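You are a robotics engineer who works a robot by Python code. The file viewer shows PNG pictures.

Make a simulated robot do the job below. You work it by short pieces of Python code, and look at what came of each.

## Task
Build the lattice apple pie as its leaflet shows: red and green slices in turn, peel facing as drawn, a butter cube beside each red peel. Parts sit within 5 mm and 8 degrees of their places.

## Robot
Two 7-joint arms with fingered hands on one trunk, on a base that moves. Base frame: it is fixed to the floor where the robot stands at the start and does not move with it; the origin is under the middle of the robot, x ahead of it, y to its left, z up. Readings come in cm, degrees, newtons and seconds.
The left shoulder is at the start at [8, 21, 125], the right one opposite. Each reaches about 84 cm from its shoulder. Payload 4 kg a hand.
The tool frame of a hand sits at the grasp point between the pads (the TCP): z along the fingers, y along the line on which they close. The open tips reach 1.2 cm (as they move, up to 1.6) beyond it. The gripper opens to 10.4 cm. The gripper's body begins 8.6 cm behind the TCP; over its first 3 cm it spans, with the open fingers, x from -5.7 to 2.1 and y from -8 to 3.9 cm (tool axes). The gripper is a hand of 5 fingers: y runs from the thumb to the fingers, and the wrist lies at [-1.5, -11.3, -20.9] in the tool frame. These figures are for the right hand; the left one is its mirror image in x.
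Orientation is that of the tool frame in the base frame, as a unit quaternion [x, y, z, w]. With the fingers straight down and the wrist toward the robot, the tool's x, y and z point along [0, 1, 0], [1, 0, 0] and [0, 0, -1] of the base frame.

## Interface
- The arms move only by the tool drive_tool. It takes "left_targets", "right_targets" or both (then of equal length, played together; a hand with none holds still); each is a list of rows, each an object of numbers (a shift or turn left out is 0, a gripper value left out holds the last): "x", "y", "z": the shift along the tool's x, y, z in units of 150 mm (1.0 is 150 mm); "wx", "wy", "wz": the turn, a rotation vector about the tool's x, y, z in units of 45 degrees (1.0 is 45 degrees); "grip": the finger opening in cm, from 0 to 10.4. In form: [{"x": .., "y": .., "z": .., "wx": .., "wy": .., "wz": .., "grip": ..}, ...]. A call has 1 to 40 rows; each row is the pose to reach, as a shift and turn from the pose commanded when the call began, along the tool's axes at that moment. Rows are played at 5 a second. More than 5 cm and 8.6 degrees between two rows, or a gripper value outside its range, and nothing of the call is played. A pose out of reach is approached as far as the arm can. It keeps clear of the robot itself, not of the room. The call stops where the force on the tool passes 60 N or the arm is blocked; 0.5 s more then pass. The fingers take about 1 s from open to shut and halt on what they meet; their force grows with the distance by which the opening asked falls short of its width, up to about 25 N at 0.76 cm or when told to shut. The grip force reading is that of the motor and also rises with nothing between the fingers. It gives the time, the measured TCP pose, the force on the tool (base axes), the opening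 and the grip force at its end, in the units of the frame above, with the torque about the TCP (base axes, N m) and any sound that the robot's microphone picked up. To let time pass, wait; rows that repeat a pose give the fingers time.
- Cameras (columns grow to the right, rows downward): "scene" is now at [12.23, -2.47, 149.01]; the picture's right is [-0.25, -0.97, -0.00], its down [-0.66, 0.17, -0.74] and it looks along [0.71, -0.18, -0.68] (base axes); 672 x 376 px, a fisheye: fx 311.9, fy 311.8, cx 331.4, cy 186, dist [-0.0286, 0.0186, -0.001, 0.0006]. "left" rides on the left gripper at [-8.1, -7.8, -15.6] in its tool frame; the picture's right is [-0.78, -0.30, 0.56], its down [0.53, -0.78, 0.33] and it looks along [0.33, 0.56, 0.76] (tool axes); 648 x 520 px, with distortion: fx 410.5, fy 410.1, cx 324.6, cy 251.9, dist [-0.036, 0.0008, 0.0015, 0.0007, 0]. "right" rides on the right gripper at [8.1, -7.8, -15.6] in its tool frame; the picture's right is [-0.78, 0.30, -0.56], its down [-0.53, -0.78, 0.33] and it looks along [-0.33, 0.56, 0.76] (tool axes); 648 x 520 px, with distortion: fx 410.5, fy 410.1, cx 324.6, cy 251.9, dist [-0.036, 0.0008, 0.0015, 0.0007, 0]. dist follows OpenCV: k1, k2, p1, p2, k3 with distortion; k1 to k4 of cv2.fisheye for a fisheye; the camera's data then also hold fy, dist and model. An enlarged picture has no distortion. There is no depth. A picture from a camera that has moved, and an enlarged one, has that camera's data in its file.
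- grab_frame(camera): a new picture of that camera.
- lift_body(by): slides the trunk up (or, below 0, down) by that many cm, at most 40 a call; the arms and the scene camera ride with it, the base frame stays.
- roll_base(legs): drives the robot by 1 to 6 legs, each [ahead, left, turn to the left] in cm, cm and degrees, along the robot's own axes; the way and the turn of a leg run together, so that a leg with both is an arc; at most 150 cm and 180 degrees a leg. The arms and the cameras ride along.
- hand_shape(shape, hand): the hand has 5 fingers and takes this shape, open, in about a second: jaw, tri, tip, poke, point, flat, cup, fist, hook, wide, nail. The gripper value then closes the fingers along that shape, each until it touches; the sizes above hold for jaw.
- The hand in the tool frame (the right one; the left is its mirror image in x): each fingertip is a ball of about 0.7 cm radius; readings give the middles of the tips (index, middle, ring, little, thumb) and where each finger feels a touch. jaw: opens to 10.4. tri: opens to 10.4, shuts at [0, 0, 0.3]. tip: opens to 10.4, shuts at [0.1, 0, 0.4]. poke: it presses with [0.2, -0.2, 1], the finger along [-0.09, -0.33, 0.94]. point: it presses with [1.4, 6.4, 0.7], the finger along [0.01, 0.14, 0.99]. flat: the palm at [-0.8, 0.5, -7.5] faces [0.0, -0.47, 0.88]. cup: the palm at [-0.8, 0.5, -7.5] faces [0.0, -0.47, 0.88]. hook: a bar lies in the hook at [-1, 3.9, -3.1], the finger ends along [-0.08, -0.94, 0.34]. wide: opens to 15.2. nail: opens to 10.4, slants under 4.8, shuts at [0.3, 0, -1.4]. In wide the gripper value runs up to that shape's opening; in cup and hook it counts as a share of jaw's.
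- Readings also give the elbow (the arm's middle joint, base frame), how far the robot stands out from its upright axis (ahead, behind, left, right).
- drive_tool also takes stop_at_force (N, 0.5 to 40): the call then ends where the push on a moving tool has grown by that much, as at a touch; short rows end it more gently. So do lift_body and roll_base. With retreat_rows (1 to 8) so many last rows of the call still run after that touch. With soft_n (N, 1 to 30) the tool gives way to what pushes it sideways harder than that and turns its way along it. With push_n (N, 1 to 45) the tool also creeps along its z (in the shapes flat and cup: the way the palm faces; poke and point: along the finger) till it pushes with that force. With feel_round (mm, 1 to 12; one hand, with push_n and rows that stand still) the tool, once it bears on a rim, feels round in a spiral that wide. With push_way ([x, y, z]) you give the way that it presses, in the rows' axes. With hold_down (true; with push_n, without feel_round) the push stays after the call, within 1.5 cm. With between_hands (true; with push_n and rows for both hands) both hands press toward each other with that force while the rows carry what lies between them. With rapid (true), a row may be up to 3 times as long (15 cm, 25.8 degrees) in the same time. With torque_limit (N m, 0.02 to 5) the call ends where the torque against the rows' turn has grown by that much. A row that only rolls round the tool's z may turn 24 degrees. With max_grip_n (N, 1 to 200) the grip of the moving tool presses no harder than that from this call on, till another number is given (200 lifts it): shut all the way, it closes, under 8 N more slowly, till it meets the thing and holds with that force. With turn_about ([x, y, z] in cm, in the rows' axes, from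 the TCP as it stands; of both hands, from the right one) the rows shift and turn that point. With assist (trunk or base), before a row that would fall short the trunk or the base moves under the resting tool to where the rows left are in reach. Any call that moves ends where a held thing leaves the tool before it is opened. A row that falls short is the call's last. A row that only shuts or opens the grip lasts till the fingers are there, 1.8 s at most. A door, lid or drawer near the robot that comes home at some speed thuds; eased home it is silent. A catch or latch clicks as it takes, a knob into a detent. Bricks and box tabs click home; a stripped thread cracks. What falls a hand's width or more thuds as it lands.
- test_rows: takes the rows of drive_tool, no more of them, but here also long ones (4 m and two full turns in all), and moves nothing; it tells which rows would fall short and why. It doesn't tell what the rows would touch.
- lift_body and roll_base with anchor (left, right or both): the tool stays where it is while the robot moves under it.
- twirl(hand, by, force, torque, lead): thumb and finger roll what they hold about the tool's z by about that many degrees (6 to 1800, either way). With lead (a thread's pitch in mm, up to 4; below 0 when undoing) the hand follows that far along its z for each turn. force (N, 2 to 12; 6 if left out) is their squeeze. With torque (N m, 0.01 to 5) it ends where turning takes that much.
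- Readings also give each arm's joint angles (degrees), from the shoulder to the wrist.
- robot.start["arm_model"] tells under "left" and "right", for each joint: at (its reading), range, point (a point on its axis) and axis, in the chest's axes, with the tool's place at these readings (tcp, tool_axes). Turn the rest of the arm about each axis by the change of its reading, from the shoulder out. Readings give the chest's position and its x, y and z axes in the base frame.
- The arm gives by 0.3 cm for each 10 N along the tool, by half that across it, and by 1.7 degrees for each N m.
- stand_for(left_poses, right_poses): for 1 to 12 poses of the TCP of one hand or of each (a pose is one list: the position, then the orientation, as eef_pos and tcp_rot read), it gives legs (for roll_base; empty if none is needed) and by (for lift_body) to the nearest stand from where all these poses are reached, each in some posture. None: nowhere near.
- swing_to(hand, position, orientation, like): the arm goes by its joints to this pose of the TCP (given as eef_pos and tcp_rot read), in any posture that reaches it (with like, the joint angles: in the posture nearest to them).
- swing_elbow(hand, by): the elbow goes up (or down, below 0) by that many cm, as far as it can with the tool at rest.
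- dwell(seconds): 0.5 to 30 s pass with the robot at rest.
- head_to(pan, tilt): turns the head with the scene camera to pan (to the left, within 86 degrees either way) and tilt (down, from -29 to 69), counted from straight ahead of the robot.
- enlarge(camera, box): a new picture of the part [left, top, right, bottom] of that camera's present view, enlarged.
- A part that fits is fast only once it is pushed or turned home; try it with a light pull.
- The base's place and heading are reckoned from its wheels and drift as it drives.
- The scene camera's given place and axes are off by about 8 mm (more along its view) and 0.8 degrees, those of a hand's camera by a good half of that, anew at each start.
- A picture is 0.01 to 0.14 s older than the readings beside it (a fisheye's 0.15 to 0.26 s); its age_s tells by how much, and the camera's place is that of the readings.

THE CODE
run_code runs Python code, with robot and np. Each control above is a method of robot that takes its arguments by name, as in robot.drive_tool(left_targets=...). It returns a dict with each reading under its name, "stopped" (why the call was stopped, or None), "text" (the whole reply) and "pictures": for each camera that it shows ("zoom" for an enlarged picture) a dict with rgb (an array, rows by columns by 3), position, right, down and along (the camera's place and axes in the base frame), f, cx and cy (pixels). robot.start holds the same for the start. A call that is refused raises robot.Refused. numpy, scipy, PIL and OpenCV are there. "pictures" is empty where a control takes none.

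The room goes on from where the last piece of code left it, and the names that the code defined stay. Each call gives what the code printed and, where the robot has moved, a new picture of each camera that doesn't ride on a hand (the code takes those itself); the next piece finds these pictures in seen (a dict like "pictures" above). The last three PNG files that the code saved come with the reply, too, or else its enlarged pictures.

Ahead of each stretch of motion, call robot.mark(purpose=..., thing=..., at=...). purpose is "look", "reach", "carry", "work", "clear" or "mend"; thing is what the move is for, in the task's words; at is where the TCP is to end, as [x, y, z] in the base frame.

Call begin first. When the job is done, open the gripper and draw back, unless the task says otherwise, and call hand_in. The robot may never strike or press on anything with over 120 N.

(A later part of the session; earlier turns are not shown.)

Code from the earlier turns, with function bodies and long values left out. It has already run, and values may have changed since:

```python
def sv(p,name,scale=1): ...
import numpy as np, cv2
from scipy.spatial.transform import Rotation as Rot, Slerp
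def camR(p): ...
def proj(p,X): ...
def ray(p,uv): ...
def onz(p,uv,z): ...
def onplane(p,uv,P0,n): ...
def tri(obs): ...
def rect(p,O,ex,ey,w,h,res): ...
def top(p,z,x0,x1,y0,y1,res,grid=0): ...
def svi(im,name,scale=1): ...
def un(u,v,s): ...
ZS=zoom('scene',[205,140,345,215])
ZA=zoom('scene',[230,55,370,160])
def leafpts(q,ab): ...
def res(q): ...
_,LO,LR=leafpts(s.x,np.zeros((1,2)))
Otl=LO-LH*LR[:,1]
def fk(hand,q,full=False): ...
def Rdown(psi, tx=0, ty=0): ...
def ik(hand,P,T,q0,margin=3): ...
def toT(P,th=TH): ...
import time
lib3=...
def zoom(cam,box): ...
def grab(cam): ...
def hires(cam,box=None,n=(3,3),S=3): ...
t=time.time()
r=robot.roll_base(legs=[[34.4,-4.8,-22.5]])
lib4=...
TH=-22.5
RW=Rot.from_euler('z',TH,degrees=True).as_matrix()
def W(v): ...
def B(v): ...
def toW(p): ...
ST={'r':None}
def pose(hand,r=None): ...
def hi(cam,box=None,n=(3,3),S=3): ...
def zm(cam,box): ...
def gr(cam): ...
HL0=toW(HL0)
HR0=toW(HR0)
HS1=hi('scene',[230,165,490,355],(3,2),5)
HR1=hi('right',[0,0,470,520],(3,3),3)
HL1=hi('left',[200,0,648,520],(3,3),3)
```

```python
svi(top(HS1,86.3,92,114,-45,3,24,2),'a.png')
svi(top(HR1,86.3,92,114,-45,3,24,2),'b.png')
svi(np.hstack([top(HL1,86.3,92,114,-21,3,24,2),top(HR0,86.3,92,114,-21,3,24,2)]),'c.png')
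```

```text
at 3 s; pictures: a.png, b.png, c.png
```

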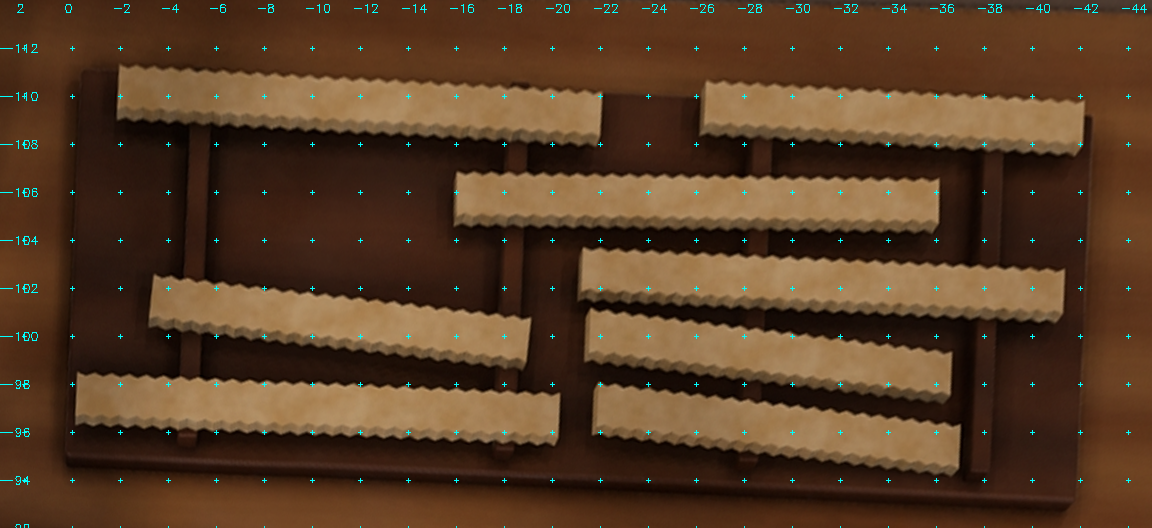

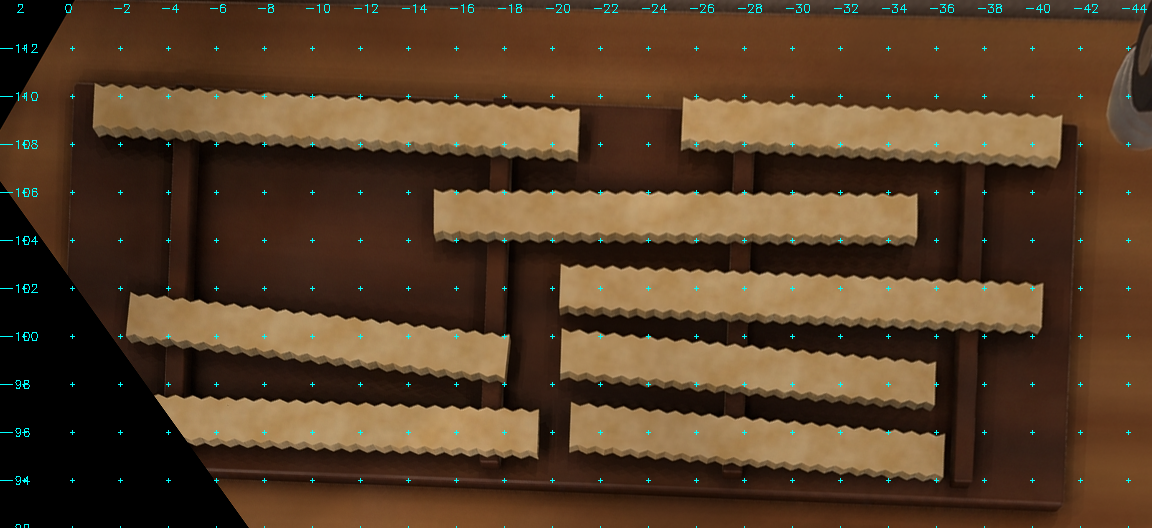

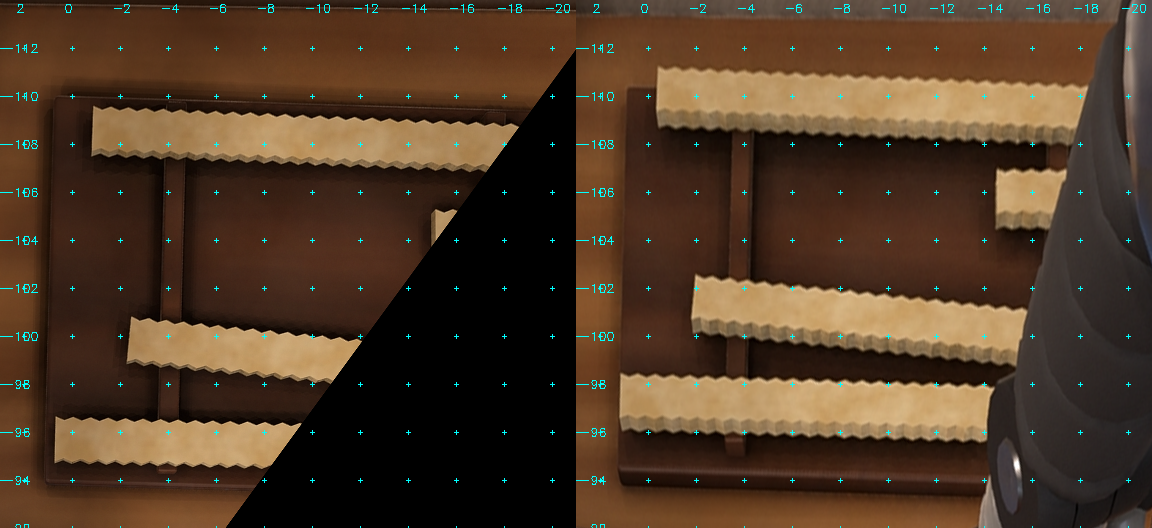

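```python
lib5=r'''
from scipy.sparse import lil_matrix
CAL={'left':np.zeros(6),'right':np.zeros(6),'scene':np.zeros(6),'odo':np.zeros(3)}
def cor(p,cal=None,extra=None):
    cal=cal or CAL
    e=cal[p['cam']].copy()
    if extra is not None: e=e+extra
    R=camR(p); pos=np.asarray(p['position'])+e[:3]@R
    R=Rot.from_rotvec(np.radians(e[3:])).as_matrix()@R
    if p.get('old'):
        o=cal['odo']; Rz=Rot.from_euler('z',o[2],degrees=True).as_matrix(); c=np.array([80,0,0.])
        pos=Rz@(pos-c)+c+np.r_[o[:2],0]; R=R@Rz.T
    q=dict(p); q.update(position=pos,right=R[0],down=R[1],along=R[2]); return q
VIEWS={}; OBS={}   # OBS[point]={view:(uv,sigma_px)}
FIX={}  # point -> (xyz with nan for free, sigma)
GROUP={} # point -> name of a shared height
TIPOBS=[] # (view, uv, point in work frame, sigma cm)
def addobs(name,view,uv,sig=1.0): OBS.setdefault(name,{})[view]=(np.asarray(uv,float),sig)
def bundle(verbose=True,vs=(0.03,0.04)):
    names=[n for n in OBS if len(OBS[n])>=2]; vn=sorted({v for n in names for v in OBS[n]}|{t[0] for t in TIPOBS})
    cams=['left','right','scene']; nv=len(vn); vi={v:i for i,v in enumerate(vn)}
    cv_={v:cor(VIEWS[v]) for v in vn}
    X0=np.array([tri([(cv_[v],o[0]) for v,o in OBS[n].items()])[0] for n in names])
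    per={v:[(i,)+OBS[n][v] for i,n in enumerate(names) if v in OBS[n]] for v in vn}
    per={v:(np.array([a[0] for a in l],int),np.array([a[1] for a in l]).reshape(-1,2),np.array([a[2] for a in l])) for v,l in per.items()}
    gs=sorted({GROUP[n] for n in names if n in GROUP}); gi=[(i,gs.index(GROUP[n])) for i,n in enumerate(names) if n in GROUP]
    g0=[np.median([X0[i,2] for i,g in gi if g==k]) for k in range(len(gs))]
    fx=[(i,k,FIX[n][0][k],FIX[n][1]) for i,n in enumerate(names) if n in FIX for k in range(3) if np.isfinite(FIX[n][0][k])]
    gfx=[(k,)+FIX[g] for k,g in enumerate(gs) if g in FIX]
    o1=21; o2=o1+6*nv; o3=o2+len(gs)
    x0=np.r_[CAL['left'],CAL['right'],CAL['scene'],CAL['odo'],np.zeros(6*nv),g0,X0.ravel()]
    sp=np.r_[[.35]*3,[.35]*3,[.35]*3,[.35]*3,[.7,.7,1.0],[.7]*3,[1,1,1.],np.tile([vs[0]]*3+[vs[1]]*3,nv)]
    def rob(r): return r/np.sqrt(np.sqrt(1+(r/2)**2))
    def f(x,pat=False):
        cal={'left':x[:6],'right':x[6:12],'scene':x[12:18],'odo':x[18:21]}; X=x[o3:].reshape(-1,3)
        out=[x[:o2]/sp]; deps=[[k] for k in range(o2)] if pat else None
        for v in vn:
            k=vi[v]; p=cor(VIEWS[v],cal,x[o1+6*k:o1+6*k+6]); ii,uv,sg=per[v]
            c=cams.index(p['cam']); bd=list(range(6*c,6*c+6))+list(range(o1+6*k,o1+6*k+6))+([18,19,20] if p.get('old') else [])
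            if len(ii):
                out.append(rob((proj(p,X[ii])-uv)/sg[:,None]).ravel())
                if pat:
                    for i in ii: deps+= [bd+[o3+3*i,o3+3*i+1,o3+3*i+2]]*2
            for t in TIPOBS:
                if t[0]==v:
                    d=np.linalg.norm(t[2]-p['position']); out.append((proj(p,t[2])-t[1])*d/p['f']/t[3])
                    if pat: deps+=[bd]*2
        out.append(np.array([rob((X[i,2]-x[o2+g])/0.03) for i,g in gi]))
        out.append(np.array([(X[i,k]-val)/s for i,k,val,s in fx]))
        out.append(np.array([(x[o2+k]-val)/s for k,val,s in gfx]))
        if pat:
            deps+=[[o3+3*i+2,o2+g] for i,g in gi]+[[o3+3*i+k] for i,k,_,_ in fx]+[[o2+k] for k,_,_ in gfx]
            S=lil_matrix((len(deps),len(x)),dtype=int)
            for r_,d in enumerate(deps): S[r_,d]=1
            return S
        return np.concatenate(out)
    from scipy.optimize._numdiff import approx_derivative, group_columns
    from scipy.sparse.linalg import splu
    from scipy.sparse import identity
    S=f(x0,True).tocsr(); gr_=group_columns(S); x=x0.copy(); lam=1e-3; r0=f(x)
    for it in range(40):
        J=approx_derivative(f,x,method='2-point',abs_step=1e-5,sparsity=(S,gr_)).tocsc(); H=(J.T@J).tocsc(); g=J.T@r0
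        while True:
            dx=-splu((H+lam*identity(len(x))).tocsc()).solve(g); r1=f(x+dx)
            if r1@r1<=r0@r0+1e-9 or lam>1e6: break
            lam*=10
        done=r0@r0-r1@r1<1e-2; x=x+dx; r0=r1; lam=max(lam/10,1e-6)
        if done: break
    lu=splu((H+1e-9*identity(len(x))).tocsc()); E=np.zeros((len(x),o3)); E[np.arange(o3),np.arange(o3)]=1; sd=np.sqrt(np.diag(lu.solve(E)[:o3]))
    CAL.update(left=x[:6],right=x[6:12],scene=x[12:18],odo=x[18:21]); X=x[o3:].reshape(-1,3)
    for v in vn: VIEWS[v]['extra']=x[o1+6*vi[v]:o1+6*vi[v]+6]
    if verbose:
        for i,c in enumerate(cams): print(c,CAL[c],'sd',sd[6*i:6*i+6])
        print('odo',CAL['odo'],'cost',round(r0@r0,1),'n',len(r0)-len(x),'heights',{g:(round(x[o2+k],2),round(sd[o2+k],2)) for k,g in enumerate(gs)})
        if verbose>1:
          for v in vn:
            ii,uv,sg=per[v]
            if len(ii): print(v,len(ii),'rms px %.2f'%np.sqrt(np.median(((proj(C(v),X[ii])-uv)**2).sum(1))),VIEWS[v]['extra'])
    return dict(zip(names,X))
def C(v):
    p=VIEWS[v] if isinstance(v,str) else v
    return cor(p,None,p.get('extra'))
def siftpair(va,vb,O,ex,ey,w,h,res,tag,maxshift=2.5,group=None,mask=None,nmax=40,sig=1.0):
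    pa,pb=C(va),C(vb); ims=[cv2.cvtColor(rect(p,O,ex,ey,w,h,res),cv2.COLOR_RGB2GRAY) for p in (pa,pb)]
    sf=cv2.SIFT_create(contrastThreshold=0.008); kd=[]
    for im in ims:
        m=cv2.erode((im>3).astype(np.uint8),np.ones((15,15),np.uint8))
        if mask is not None: m=m*mask(np.asarray(O)+np.arange(im.shape[1])[None,:,None]/res*np.asarray(ex)+np.arange(im.shape[0])[:,None,None]/res*np.asarray(ey)).astype(np.uint8)
        kd.append(sf.detectAndCompute(im,m))
    if kd[0][1] is None or kd[1][1] is None or len(kd[1][0])<2: return 0
    ms=[m for m,n in cv2.BFMatcher().knnMatch(kd[0][1],kd[1][1],k=2) if m.distance<0.75*n.distance]
    a=np.array([kd[0][0][m.queryIdx].pt for m in ms]).reshape(-1,2); b=np.array([kd[1][0][m.trainIdx].pt for m in ms]).reshape(-1,2)
    k=np.linalg.norm(a-b,axis=1)<maxshift*res; a,b=a[k],b[k]
    if len(a)<8: return 0
    Hm,inl=cv2.findHomography(a,b,cv2.RANSAC,1.2)
    if Hm is None: return 0
    a=a[inl.ravel()>0]; b=b[inl.ravel()>0]
    if len(a)<8: return 0
    sel=[0]; d=np.linalg.norm(a-a[0],axis=1)
    while len(sel)<min(nmax,len(a)) and d.max()>3:
        j=int(d.argmax()); sel.append(j); d=np.minimum(d,np.linalg.norm(a-a[j],axis=1))
    for j in sel:
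        n='%s_%s_%s_%d'%(tag,va,vb,j)
        for v,p,q in ((va,pa,a[j]),(vb,pb,b[j])): addobs(n,v,proj(p,np.asarray(O)+q[0]/res*np.asarray(ex)+q[1]/res*np.asarray(ey)),sig)
        if group: GROUP[n]=group
    return len(a),len(sel),np.median(b-a,0)/res
'''
open('lib5.py','w').write(lib5); exec(lib5)
HL0['old']=HR0['old']=True
ZAw=toW(ZA); ZAw.update(cam='scene',old=True); ZSw=toW(ZS); ZSw.update(cam='scene',old=True)
VIEWS.update(L0=HL0,R0=HR0,S0=ZAw,L1=HL1,R1=HR1,S1=HS1)
HS1b=hi('scene',[80,150,200,352],(1,2),5); VIEWS['S1b']=HS1b
man={'s1l':dict(S1=(120,65),R1=(95,84),L1=(93,106),R0=(81,67)),'s1r':dict(S1=(602,93),R1=(579,109)),
's2l':dict(S1=(706,81),R1=(683,97)),'s2r':dict(S1=(1084,100),R1=(1062,115)),
's3l':dict(S1=(457,172),R1=(434,190),L1=(436,209),R0=(420,170)),'s3r':dict(S1=(939,178),R1=(917,195)),
's4l':dict(S1=(583,248),R1=(561,265)),'s4r':dict(S1=(1064,270),R1=(1043,283)),
's5l':dict(S1=(590,309),R1=(562,329)),'s5r':dict(S1=(952,351),R1=(936,362)),
's6l':dict(S1=(597,384),R1=(571,403)),'s6r':dict(S1=(960,425),R1=(945,434)),
's7l':dict(S1=(153,275),R1=(131,293),L1=(131,317),R0=(119,275)),'s7r':dict(S1=(531,318),R1=(509,335)),
's8l':dict(S1=(78,373),L1=(55,417),R0=(45,374)),'s8r':dict(S1=(560,393),R1=(539,410))}
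for n,d in man.items():
    GROUP[n]='striptop'
    for v,(a,b) in d.items(): addobs(n,v,proj(VIEWS[v],[114-b/24,3-a/24,86.3]),1.2)
LOw,Lex,Ley=W(Otl),W(LR[:,0]),W(LR[:,1])
import itertools
for va,vb in itertools.combinations(['L0','R0','S0','L1','S1b'],2):
    print(va,vb,siftpair(va,vb,LOw-2*Lex,Lex,Ley,46,32,30,'leaf',3.0,nmax=25))
print(siftpair('S1','R1',[90,-23,87],[0,-1,0],[-1,0,0],22,22,20,'fill',group='fill0',mask=lambda X:np.hypot(X[...,0]-78.3,X[...,1]+32.5)<7))
PT=bundle(2)
for n in man: print(n,PT[n])
```

```text
L0 R0 (43, 25, array([-0.02, -0.57]))
L0 S0 (120, 25, array([ 1.36, -1.3 ]))
L0 L1 (31, 25, array([-2.03,  2.09]))
L0 S1b (199, 25, array([ 2.03, -1.03]))
R0 S0 (93, 25, array([ 0.79, -0.65]))
R0 L1 (290, 25, array([-0.41,  2.13]))
R0 S1b 0
S0 L1 (84, 25, array([-1.09,  2.51]))
S0 S1b (713, 25, array([0.64, 0.23]))
L1 S1b 0
(88, 40, array([-0.59,  0.31]))
left [ 0.23 -0.19  0.31 -0.37 -0.4   0.05] sd [0.28 0.25 0.27 0.15 0.19 0.18]
right [ 0.03 -0.   -0.43  0.01  0.09  0.37] sd [0.26 0.27 0.25 0.18 0.13 0.2 ]
scene [-0.19  0.34 -0.11  0.16  0.14  0.54] sd [0.3  0.3  0.54 0.13 0.2  0.18]
odo [-0.03 -0.68 -0.66] cost 56.4 n 324 heights {'fill0': (np.float64(87.69), np.float64(0.6)), 'striptop': (np.float64(87.65), np.float64(0.59))}
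L0 100 rms px 0.08 [-0.   -0.01 -0.   -0.01 -0.01  0.02]
L1 79 rms px 0.07 [ 0.    0.01  0.01  0.01  0.01 -0.02]
R0 79 rms px 0.09 [-0.    0.   -0.01 -0.    0.01  0.01]
R1 55 rms px 0.21 [ 0.   -0.    0.01  0.   -0.01 -0.  ]
S0 100 rms px 0.13 [-0.    0.    0.01  0.01 -0.   -0.01]
S1 56 rms px 0.33 [-0.   -0.   -0.   -0.01  0.    0.01]
S1b 50 rms px 0.08 [ 0.  0. -0. -0.  0.  0.]
s1l [109.03  -1.41  87.65]
s1r [108.16 -21.01  87.65]
s2l [108.68 -25.23  87.65]
s2r [108.08 -40.63  87.65]
s3l [104.86 -15.16  87.65]
s3r [104.81 -34.75  87.65]
s4l [101.85 -20.31  87.65]
s4r [101.24 -39.9   87.65]
s5l [ 99.27 -20.4   87.66]
s5r [ 97.99 -35.52  87.64]
s6l [ 96.27 -20.78  87.66]
s6r [ 95.08 -35.9   87.64]
s7l [100.58  -2.89  87.65]
s7r [ 99.   -18.22  87.65]
s8l [96.58  0.17 87.65]
s8r [ 95.98 -19.44  87.65]
at 3 s; pictures: 064_zoom.png, 065_zoom.png
```

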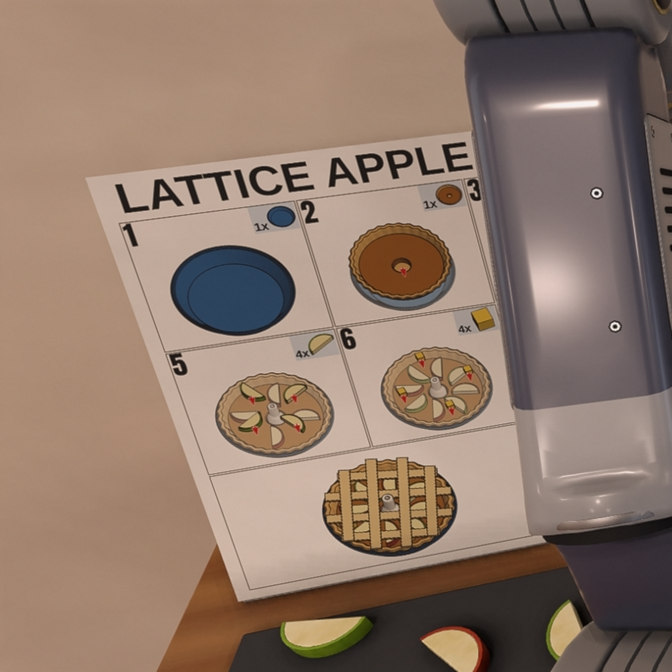

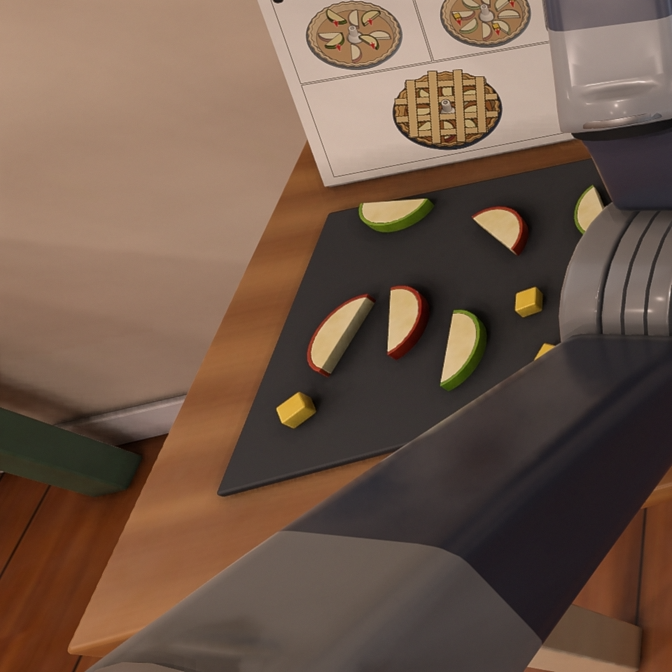

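```python
def tipcrops(v,hand,idx=(0,1,2,4),half=2.0,px=330):
    p=C(v); r=p['r']; P,T=pose(hand,r); tips=np.array(r[hand+'_fingertips']); out=[]; info=[]
    for i in idx:
        X=P+T@tips[i]; d=X-p['position']; d/=np.linalg.norm(d)
        ey=T[:,2]-d*(d@T[:,2]); ey/=np.linalg.norm(ey); ex=np.cross(ey,d); res=px/(2*half)
        O=X-half*ex-half*ey; im=rect(p,O,ex,ey,2*half,2*half,res+1e-6).copy()
        im=np.clip(255*(im/255.)**0.7,0,255).astype(np.uint8)
        cv2.circle(im,(px//2,px//2),int(0.7*res),(0,255,0),1); cv2.drawMarker(im,(px//2,px//2),(0,255,0),cv2.MARKER_CROSS,8,1)
        out.append(im); info.append((X,O,ex,ey,res))
    return np.hstack(out),info
a,ia=tipcrops('R1','right'); b,ib=tipcrops('L1','left'); svi(np.vstack([a,b]),'a.png')
zz=zm('scene',[425,110,495,210]); VIEWS['S1h']=zz; a,_=tipcrops('S1h','right',(0,1,3,4)); 
zz=zm('scene',[190,110,260,200]); VIEWS['S1g']=zz; b,_=tipcrops('S1g','left',(0,1,3,4)); svi(np.vstack([a,b]),'b.png')
svi(VIEWS['S1h']['rgb'],'c.png',1.3)
```

```text
at 3 s; pictures: a.png, b.png, c.png
```

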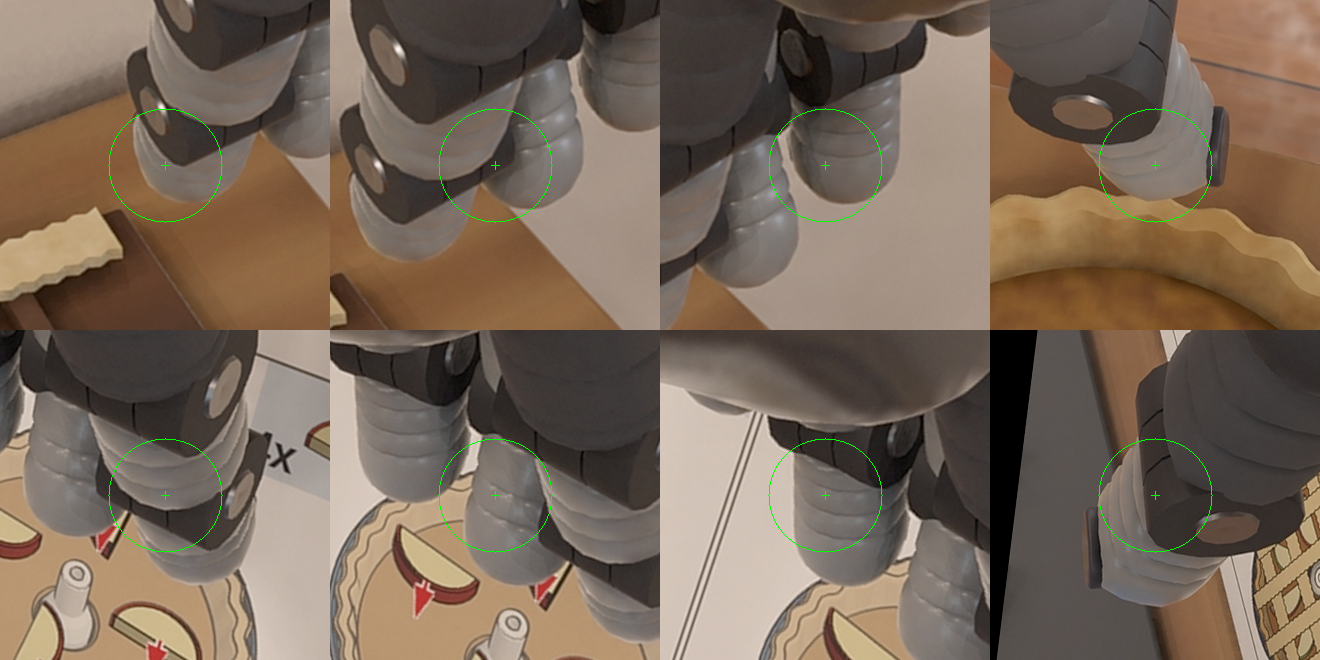

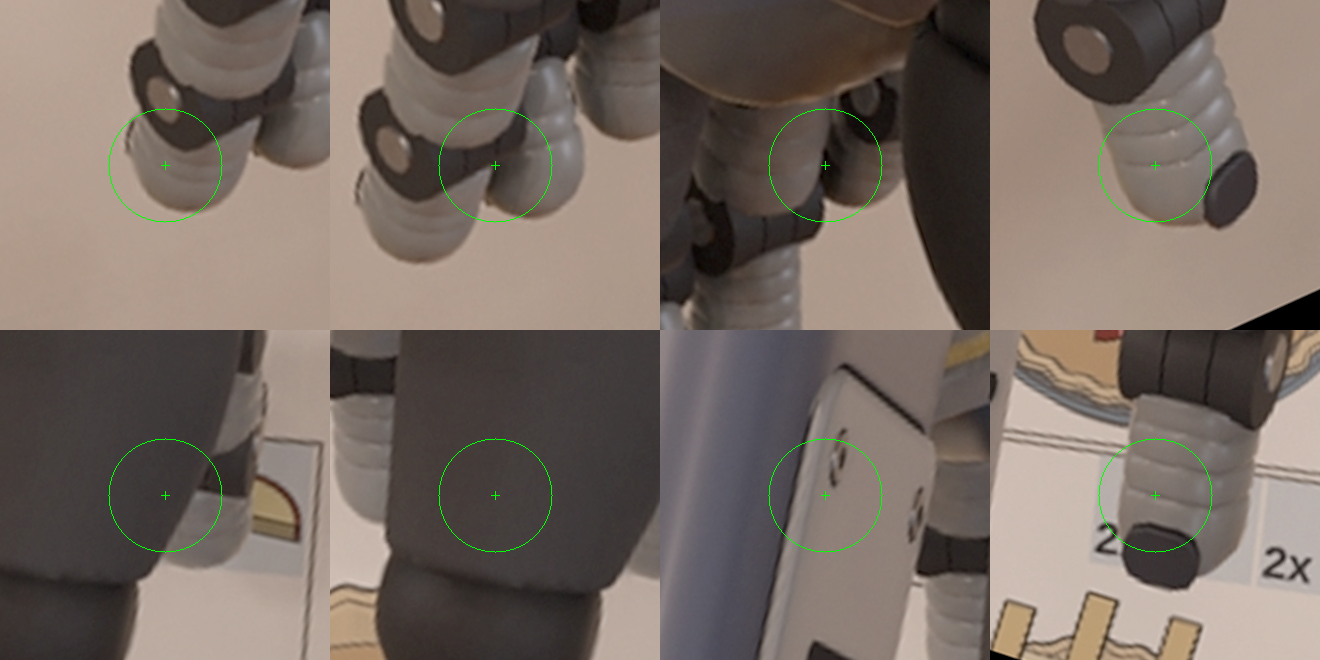

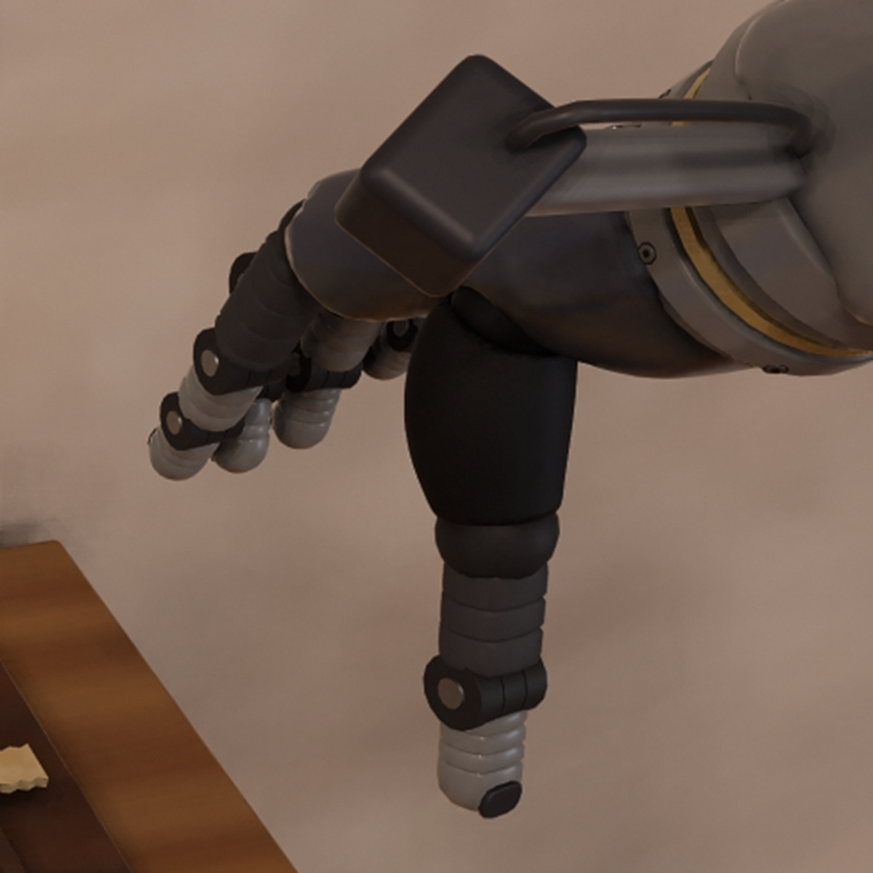

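```python
def addtips(v,hand,d,sig=0.07):
    _,info=tipcrops(v,hand,tuple(d.keys())); p=C(v); new=[]
    for (X,O,ex,ey,res),(i,(a,b)) in zip(info,d.items()):
        new.append((v,proj(p,O+a/res*ex+b/res*ey),X,sig*(1.6 if i==4 else 1)))
    return new
TIPOBS[:]=addtips('R1','right',{0:(191,149),1:(200,155),2:(186,150),4:(176,140)})+addtips('L1','left',{0:(203,198),1:(188,201),2:(190,201),4:(170,213)})+addtips('S1h','right',{0:(190,156),1:(200,165),4:(190,165)},0.1)+addtips('S1g','left',{0:(200,183),4:(193,200)},0.12)
PT=bundle(1); print(PT['s1l'],PT['s1r'],PT['s8l'],PT['s8r'])
svi(np.hstack([top(C('S1'),89,66,90,-9,15,27,2),top(C('R0'),89,66,90,-9,15,27,2)]),'a.png')
svi(np.hstack([top(C('S1'),89.5,66,90,-44,-20,27,2),top(C('R1'),89.5,66,90,-44,-20,27,2)]),'b.png')
```

```text
left [-0.26 -0.06  0.37 -0.42 -0.3  -0.02] sd [0.08 0.07 0.12 0.11 0.16 0.1 ]
right [-0.27 -0.17 -0.62 -0.14  0.07  0.22] sd [0.07 0.08 0.11 0.15 0.11 0.09]
scene [-0.54  0.32 -0.32  0.12  0.24  0.41] sd [0.19 0.14 0.11 0.11 0.15 0.09]
odo [ 0.08 -0.6  -0.64] cost 74.5 n 350 heights {'fill0': (np.float64(87.69), np.float64(0.2)), 'striptop': (np.float64(87.69), np.float64(0.21))}
[109.24  -0.88  87.69] [108.32 -20.55  87.69] [96.74  0.7  87.69] [ 96.09 -18.97  87.69]
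at 3 s; pictures: a.png, b.png
```

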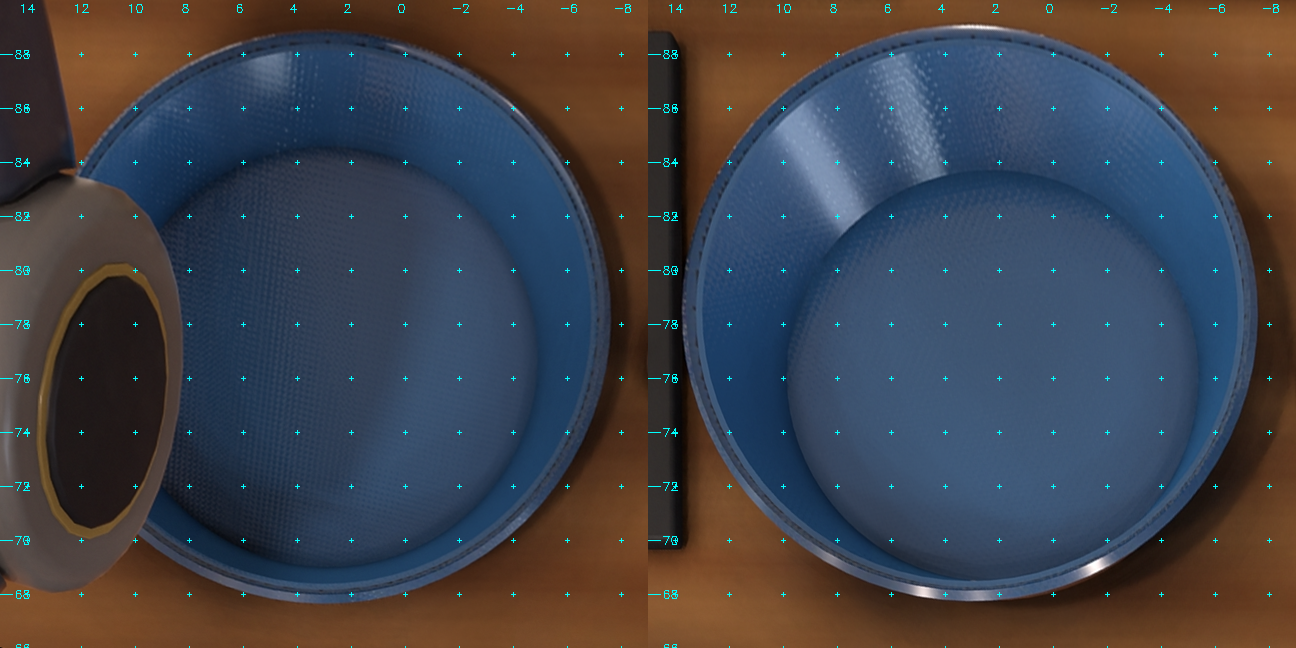

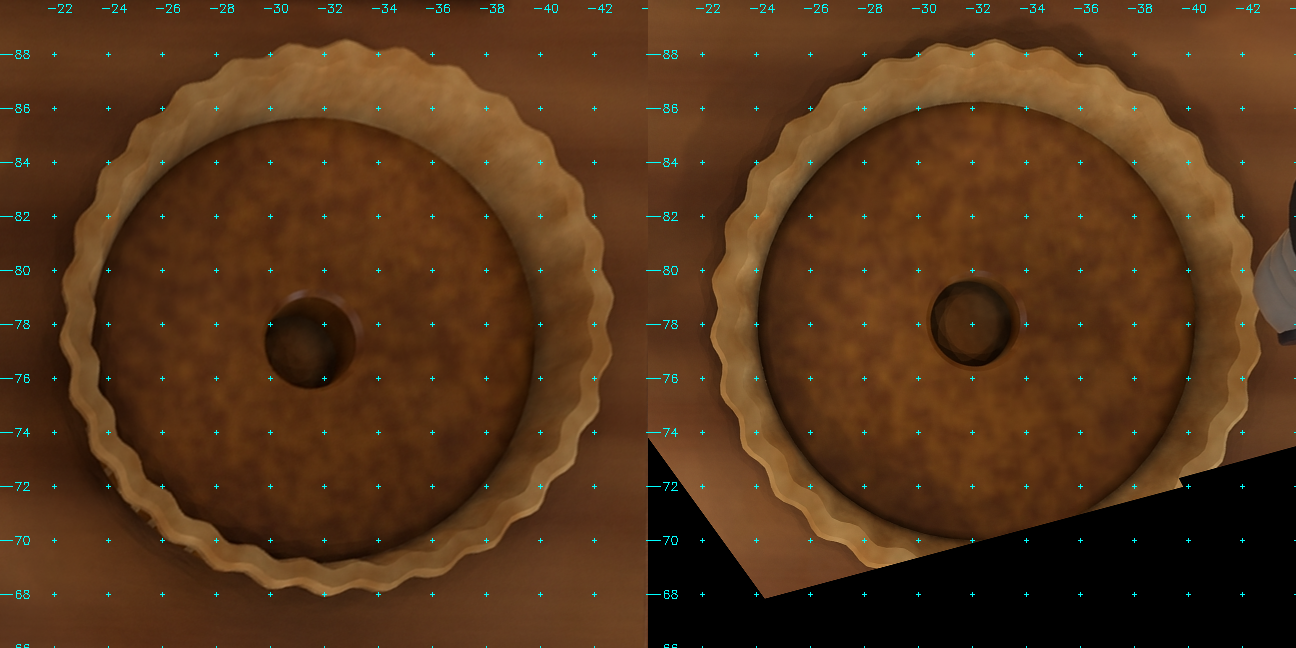

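```python
svi(top(C('L0'),87.8,69,95,13,51,30,2),'a.png')
svi(top(C('S1b'),87.8,69,95,13,51,30,2),'b.png')
zf=zm('scene',[325,268,365,308]); VIEWS['S1f']=zf
def side(p,X,half=5,res=50,up=3):
    d=np.asarray(X)-p['position']; d[2]=0; d/=np.linalg.norm(d); ex=np.array([d[1],-d[0],0])
    return rect(p,np.asarray(X)-half*ex+[0,0,half+up],ex,[0,0,-1],2*half,2*half,res)
svi(np.hstack([top(C('S1f'),92,71,81,-16,-6,50,1),top(C('R0'),92,71,81,-16,-6,50,1)]),'c.png')
```

```text
at 3 s; pictures: a.png, b.png, c.png
```

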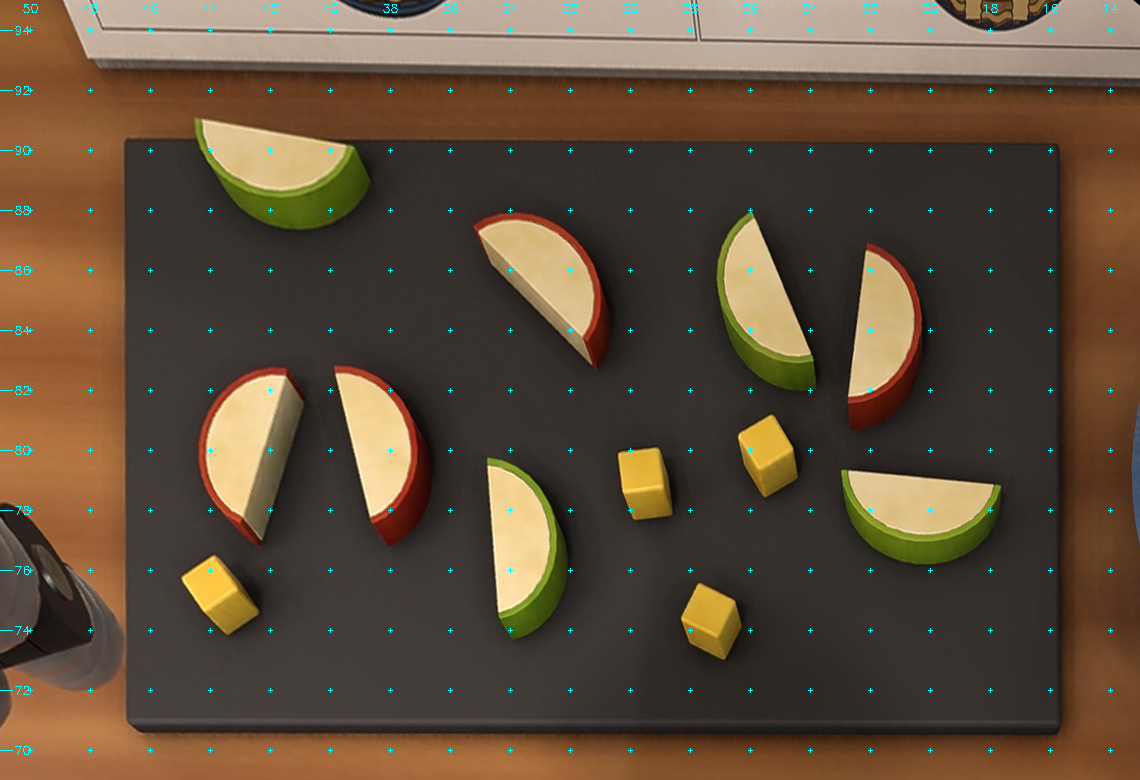

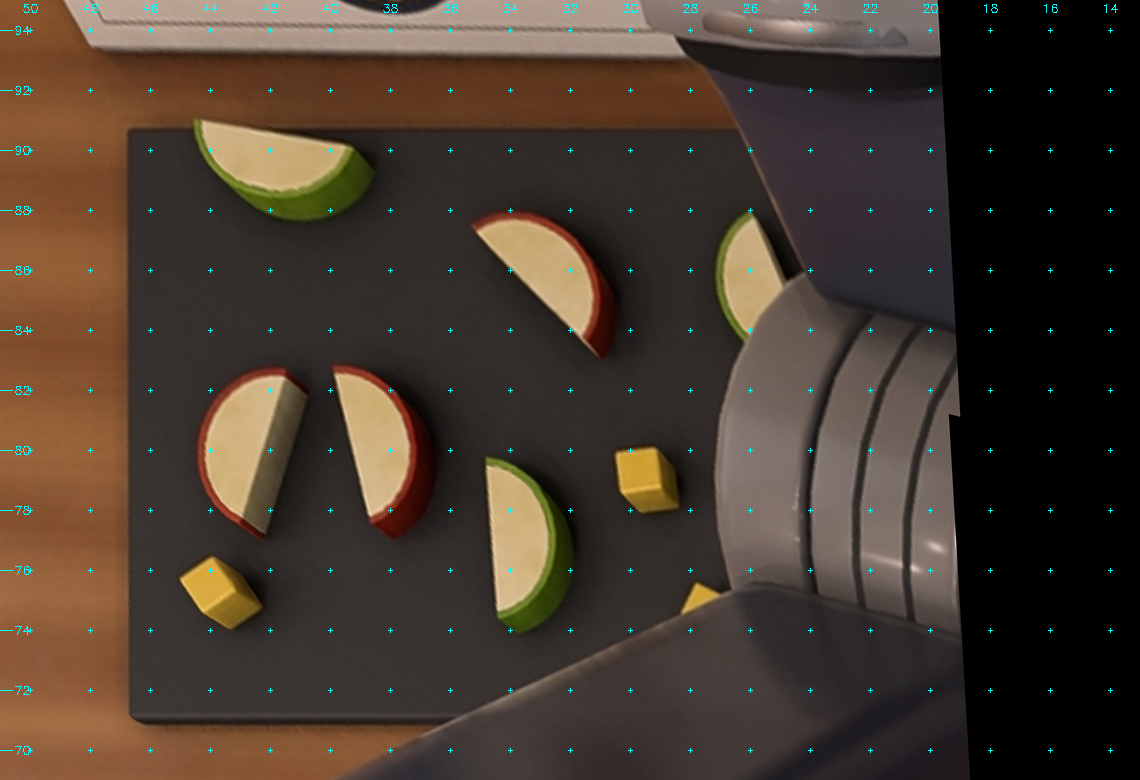

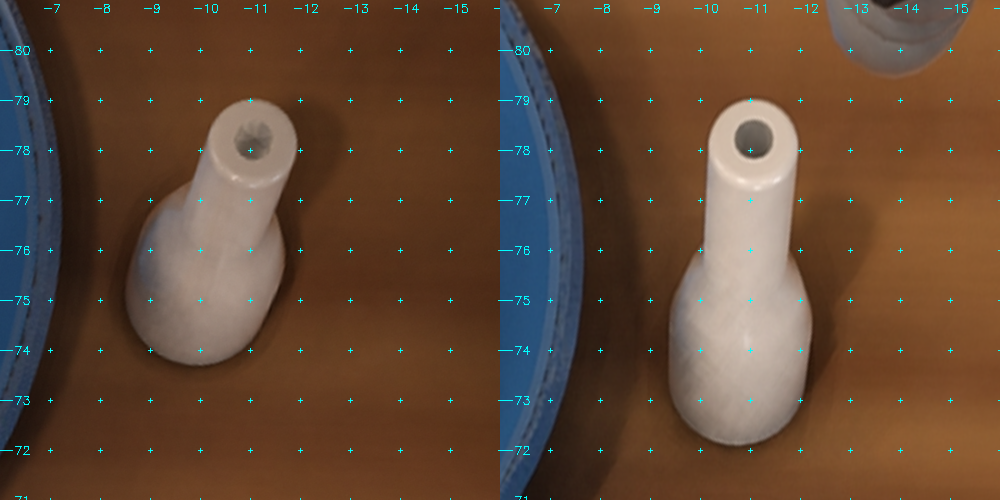

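```python
robot.mark(purpose='reach',thing='pie crust',at=B([82.5,-32.4,88.5]).round(1).tolist())
r=robot.hand_shape(shape='tri',hand='right'); ST['r']=r
robot.mark(purpose='reach',thing='red apple slice',at=B([86.3,32.5,88]).round(1).tolist())
r=robot.hand_shape(shape='tip',hand='left'); ST['r']=r; print(r['text'])
a=gr('left'); b=gr('right'); svi(np.hstack([a['rgb'],b['rgb']]),'a.png')
svi(np.hstack([zm('scene',[425,105,505,210])['rgb'],zm('scene',[180,110,270,200])['rgb']]),'b.png')
```

```text
t: 4.9
left_eef_pos: [91.42, -28.4, 112.95]
left_tcp_rot: [0.833, 0.554, 0.0, -0.002]
left_force: [0.7, 0.4, -0.4]
left_ft_torque: [-0.03, -0.02, -0.01]
left_opening: 10.33
left_gripper_force: 0.1
left_shape: tip
left_fingertips: [[-0.11, 5.81, 0.3], [0.87, -0.27, -4.48], [2.61, -0.82, -5.22], [3.77, -0.99, -5.68], [-0.02, -5.92, 0.19]]
left_joint angles: [-26.0, 62.6, 13.4, 80.9, -22.1, -104.4, 2.8]
left_elbow: [65.87, -15.08, 109.37]
right_eef_pos: [63.36, -61.1, 112.97]
right_tcp_rot: [0.833, 0.554, 0.0, -0.002]
right_force: [-0.2, 0.0, -0.1]
right_ft_torque: [0.0, -0.01, 0.0]
right_opening: 10.21
right_gripper_force: 0.1
right_shape: tri
right_fingertips: [[0.94, 5.73, 0.37], [-0.91, 5.9, 0.39], [-2.51, -0.7, -5.53], [-3.57, -0.87, -6.14], [0.01, -6.01, 0.26]]
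right_joint angles: [52.8, 58.0, -29.8, 107.9, 45.8, -113.4, 9.1]
right_elbow: [37.84, -58.14, 107.5]
trunk travel left (down, up): [-62.5, 21.5]
robot x, y, heading: [33.25, -11.14, -22.9]
stands out: [66.6, 27.0, 29.5, 48.1]
chest position: [33.78, -11.93, 124.98]
chest axes: [[0.9218, -0.3877, -0.0028], [0.3877, 0.9218, 0.0012], [0.0021, -0.0022, 1.0]]
head pan, tilt: [-14.6, 42.5]
at 5 s; pictures: scene, a.png, b.png
```

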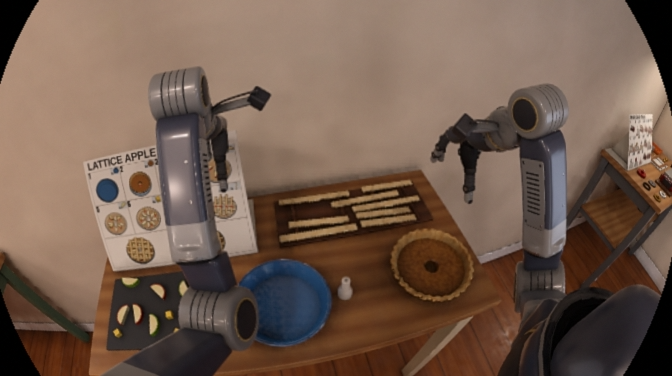

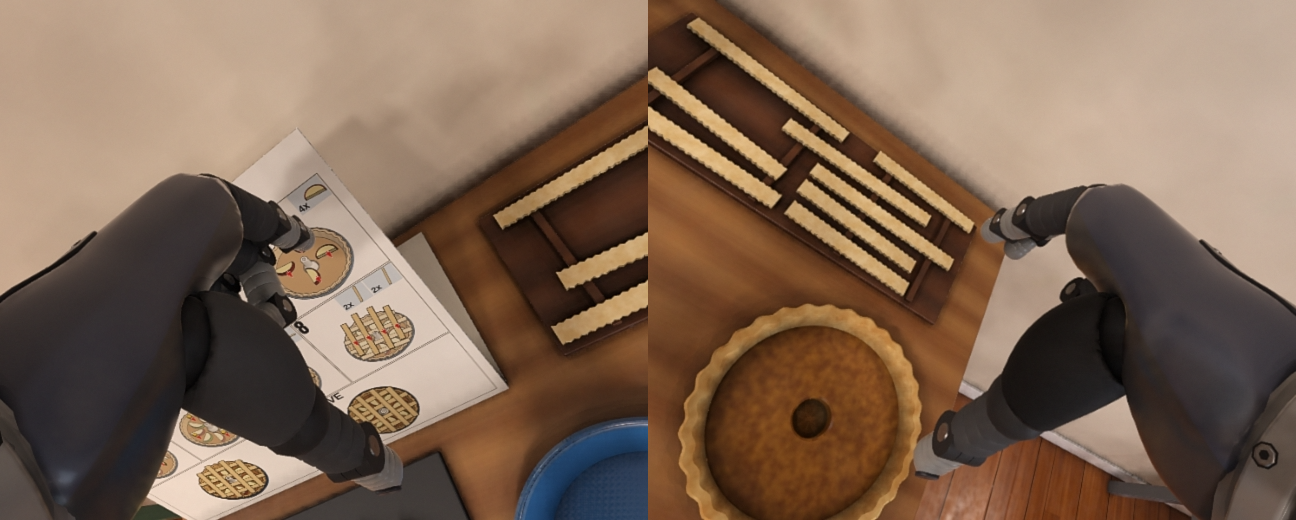

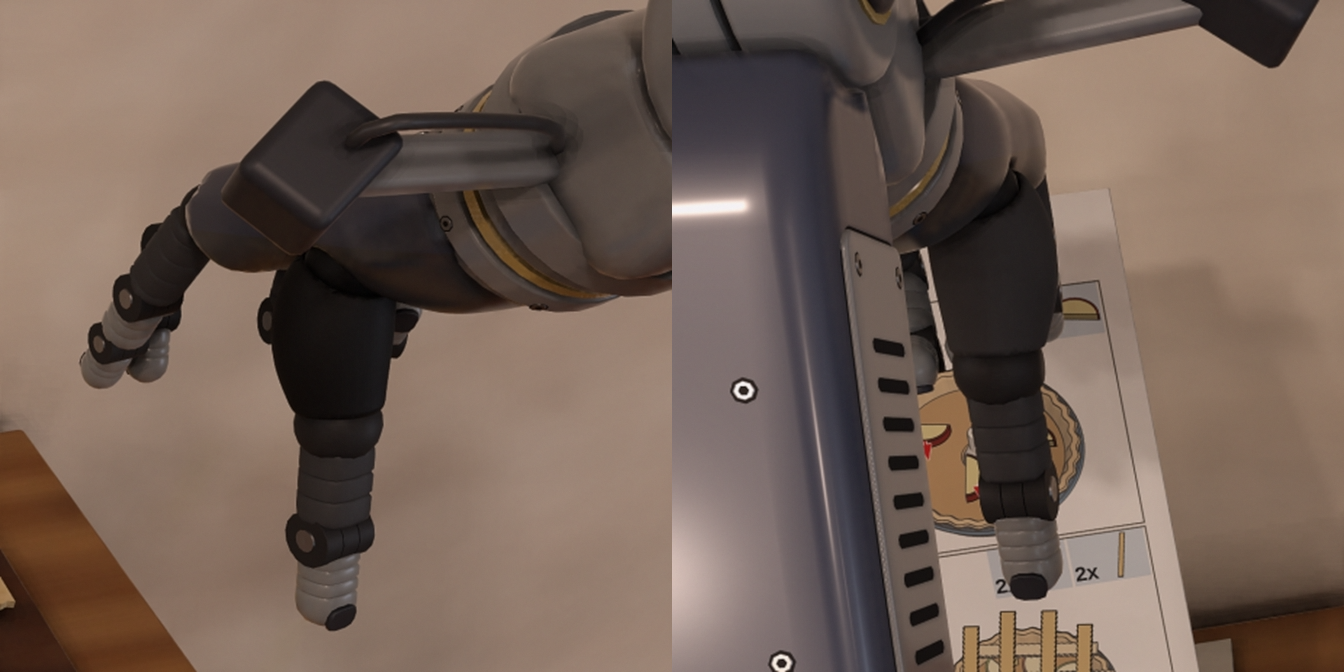

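```python
o=HR1['base']; print(o['position'],b['position'],Rot.from_matrix(camR(b)@camR(o).T).as_rotvec()*57.3)
g=lambda p:cv2.cvtColor(np.asarray(p['rgb']).astype(np.uint8),cv2.COLOR_RGB2GRAY).astype(np.float32)
print(cv2.phaseCorrelate(g(o)[0:500,0:270],g(b)[0:500,0:270]), proj(b,[95,-25,87.7])-proj(o,[95,-25,87.7]))
o=HL1['base']; print(o['position'],a['position']); print(cv2.phaseCorrelate(g(o)[100:500,380:640],g(a)[100:500,380:640]), proj(a,[100,-3,87.7])-proj(o,[100,-3,87.7]))
lib6=r'''
from scipy.ndimage import gaussian_filter1d
GRIP={'left':10.4,'right':10.4}
def yaw_of(T): return np.degrees(np.arctan2(T[1,1],T[0,1]))
def dense(hand,wps,dt=0.05):
    # waypoints: dict p, R, g, v (cm per row), w (deg per row); time is counted in rows
    P,T=pose(hand); g=GRIP[hand]; ts=[0]; Ps=[P]; Ts=[T]; gs=[g]
    for w in wps:
        p=np.asarray(w.get('p',Ps[-1]),float); R=w.get('R',Ts[-1]); g=w.get('g',gs[-1])
        ang=np.degrees(Rot.from_matrix(R@Ts[-1].T).magnitude())
        d=max(np.linalg.norm(p-Ps[-1])/w.get('v',3.6),ang/w.get('w',7.5),abs(g-gs[-1])/2.0,w.get('t',0.05))
        ts.append(ts[-1]+d); Ps.append(p); Ts.append(R); gs.append(g)
    return np.array(ts),np.array(Ps),Ts,np.array(gs)
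def sample(D,n,sm=0.8):
    ts,Ps,Ts,gs=D; pad=1.5*sm; k=20
    t=np.arange(0,n*k+1)/k; u=np.clip((t-pad)/(n-2*pad),0,1)*ts[-1]
    P=np.stack([np.interp(u,ts,Ps[:,i]) for i in range(3)],1); g=np.interp(u,ts,gs)
    q=Slerp(ts,Rot.from_matrix(np.array(Ts)))(u).as_quat()
    for i in range(1,len(q)):
        if q[i]@q[i-1]<0: q[i]*=-1
    f=lambda a:gaussian_filter1d(a,sm*k,axis=0,mode='nearest',truncate=2.0)
    P2,q2=f(P),f(q); P2[-1]=P[-1]; q2[-1]=q[-1]
    return [(P2[i],Rot.from_quat(q2[i]).as_matrix(),g[i]) for i in range(k,n*k+1,k)]
def torows(hand,S):
    P0,T0=pose(hand); rows=[]
    for P,T,g in S:
        d=T0.T@(P-P0)/15; w=np.degrees(Rot.from_matrix(T0.T@T).as_rotvec())/45
        row=dict(x=d[0],y=d[1],z=d[2],wx=w[0],wy=w[1],wz=w[2])
        if g is not None and (abs(g-GRIP[hand])>1e-6 or any('grip' in r_ for r_ in rows)): row['grip']=float(np.clip(g,0,10.4))
        rows.append({k:round(float(v),5) for k,v in row.items()})
    return rows
def plan(left=None,right=None,sm=0.8):
    D={h:dense(h,w) for h,w in (('left',left),('right',right)) if w}
    n=int(np.ceil(max(d[0][-1] for d in D.values())+3*sm))
    return {h+'_targets':torows(h,sample(d,n,sm)) for h,d in D.items()}
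def brief(r=None,hands=('left','right')):
    r=r or ST['r']
    print('t',r['t'],'stopped:',r['stopped'],[l for l in r['text'].split('\n') if any(k in l.lower() for k in ('sound','heard','short','thud','click'))])
    for h in hands:
        P,T=pose(h,r); print(h,P,'yaw %.1f'%yaw_of(T),'z-axis',(T[:,2]*57.3).round(1)[:2],'F',W(r[h+'_force']),'open',r[h+'_opening'],'grip',r[h+'_gripper_force'],'q',r[h+'_joint angles'],'elbow',W(r[h+'_elbow']).round(0))
        tp=np.array(r[h+'_fingertips']); print('   tips',tp[[0,1,4]].tolist(),{k:v for k,v in r.items() if k.startswith(h) and ('touch' in k or 'feel' in k)})
def run(rows,**kw):
    r=robot.drive_tool(**rows,**kw); ST['r']=r
    for h in ('left','right'):
        gs=[x['grip'] for x in rows.get(h+'_targets',[]) if 'grip' in x]
        if gs: GRIP[h]=gs[-1]
    brief(r,[h for h in ('left','right') if h+'_targets' in rows]); return r
def go(left=None,right=None,sm=0.8,**kw): return run(plan(left,right,sm),**kw)
def test(left=None,right=None,sm=0.8):
    rows=plan(left,right,sm); r=robot.test_rows(**rows); print(len(list(rows.values())[0]),'rows:',r['text']); return r
def mark(purpose,thing,at): robot.mark(purpose=purpose,thing=thing,at=B(at).round(1).tolist())
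'''
open('lib6.py','w').write(lib6); exec(lib6)
print(pose('left'),pose('right'))
Rc=Rdown(0,-12); print(Rc)
```

```text
[ 74.28 -24.05 128.67] [ 74.28 -24.06 128.82] [-0.04 -0.14 -0.  ]
((0.20268415060965594, -0.02349688557401919), 0.9942895315382215) [-1.68  0.78]
[ 87.5    0.65 128.68] [ 87.3    0.69 128.6 ]
((0.021221147535698037, -0.10598397707769891), 0.9834500299383093) [-0.72 -1.87]
(array([ 95.33,   8.75, 112.95]), array([[ 0.,  1., -0.],
       [ 1., -0.,  0.],
       [ 0., -0., -1.]])) (array([ 81.92, -32.2 , 112.97]), array([[ 0.,  1., -0.],
       [ 1., -0.,  0.],
       [ 0., -0., -1.]]))
[[ 0.    0.98  0.21]
 [ 1.    0.    0.  ]
 [ 0.    0.21 -0.98]]
at 5 s; pictures: none, as the robot has not moved
```

```python
print(ST['r']['left_tcp_rot'],ST['r']['left_eef_pos'])
Lw=[dict(p=[86.1,32.7,97],R=Rdown(-45),g=3.4)]
Rw=[dict(p=[84.14,-32.45,93.5],R=Rdown(0,-12),g=9.6)]
_=test(left=Lw,right=Rw)
_=test(right=Rw+[dict(p=[84.14,-32.45,88.45]),dict(p=[84.14,-32.45,98]),dict(p=[84.1,3,98]),dict(p=[84.1,3,88.9])],left=Lw+[dict(t=20)])
```

```text
[0.833, 0.554, 0.0, -0.002] [91.42, -28.4, 112.95]
11 rows: every row is in reach
left fingertips at the last pose, as now bent (base frame): [[94.1, -7.9, 96.8], [92.7, -1.9, 101.6], [94.1, -0.8, 102.3], [95.1, -0.3, 102.8], [89.7, 2.9, 96.8]]
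right fingertips at the last pose, as now bent (base frame): [[71.0, -63.5, 94.5], [70.4, -65.2, 94.4], [62.7, -63.7, 98.8], [62.1, -64.6, 99.4], [60.0, -59.9, 92.1]]
31 rows: every row is in reach
left fingertips at the last pose, as now bent (base frame): [[94.1, -7.9, 96.8], [92.7, -1.9, 101.6], [94.1, -0.8, 102.3], [95.1, -0.3, 102.8], [89.7, 2.9, 96.8]]
right fingertips at the last pose, as now bent (base frame): [[84.5, -30.7, 89.9], [84.0, -32.4, 89.8], [76.3, -31.0, 94.2], [75.6, -31.9, 94.7], [73.5, -27.1, 87.5]]
at 5 s; pictures: scene
```

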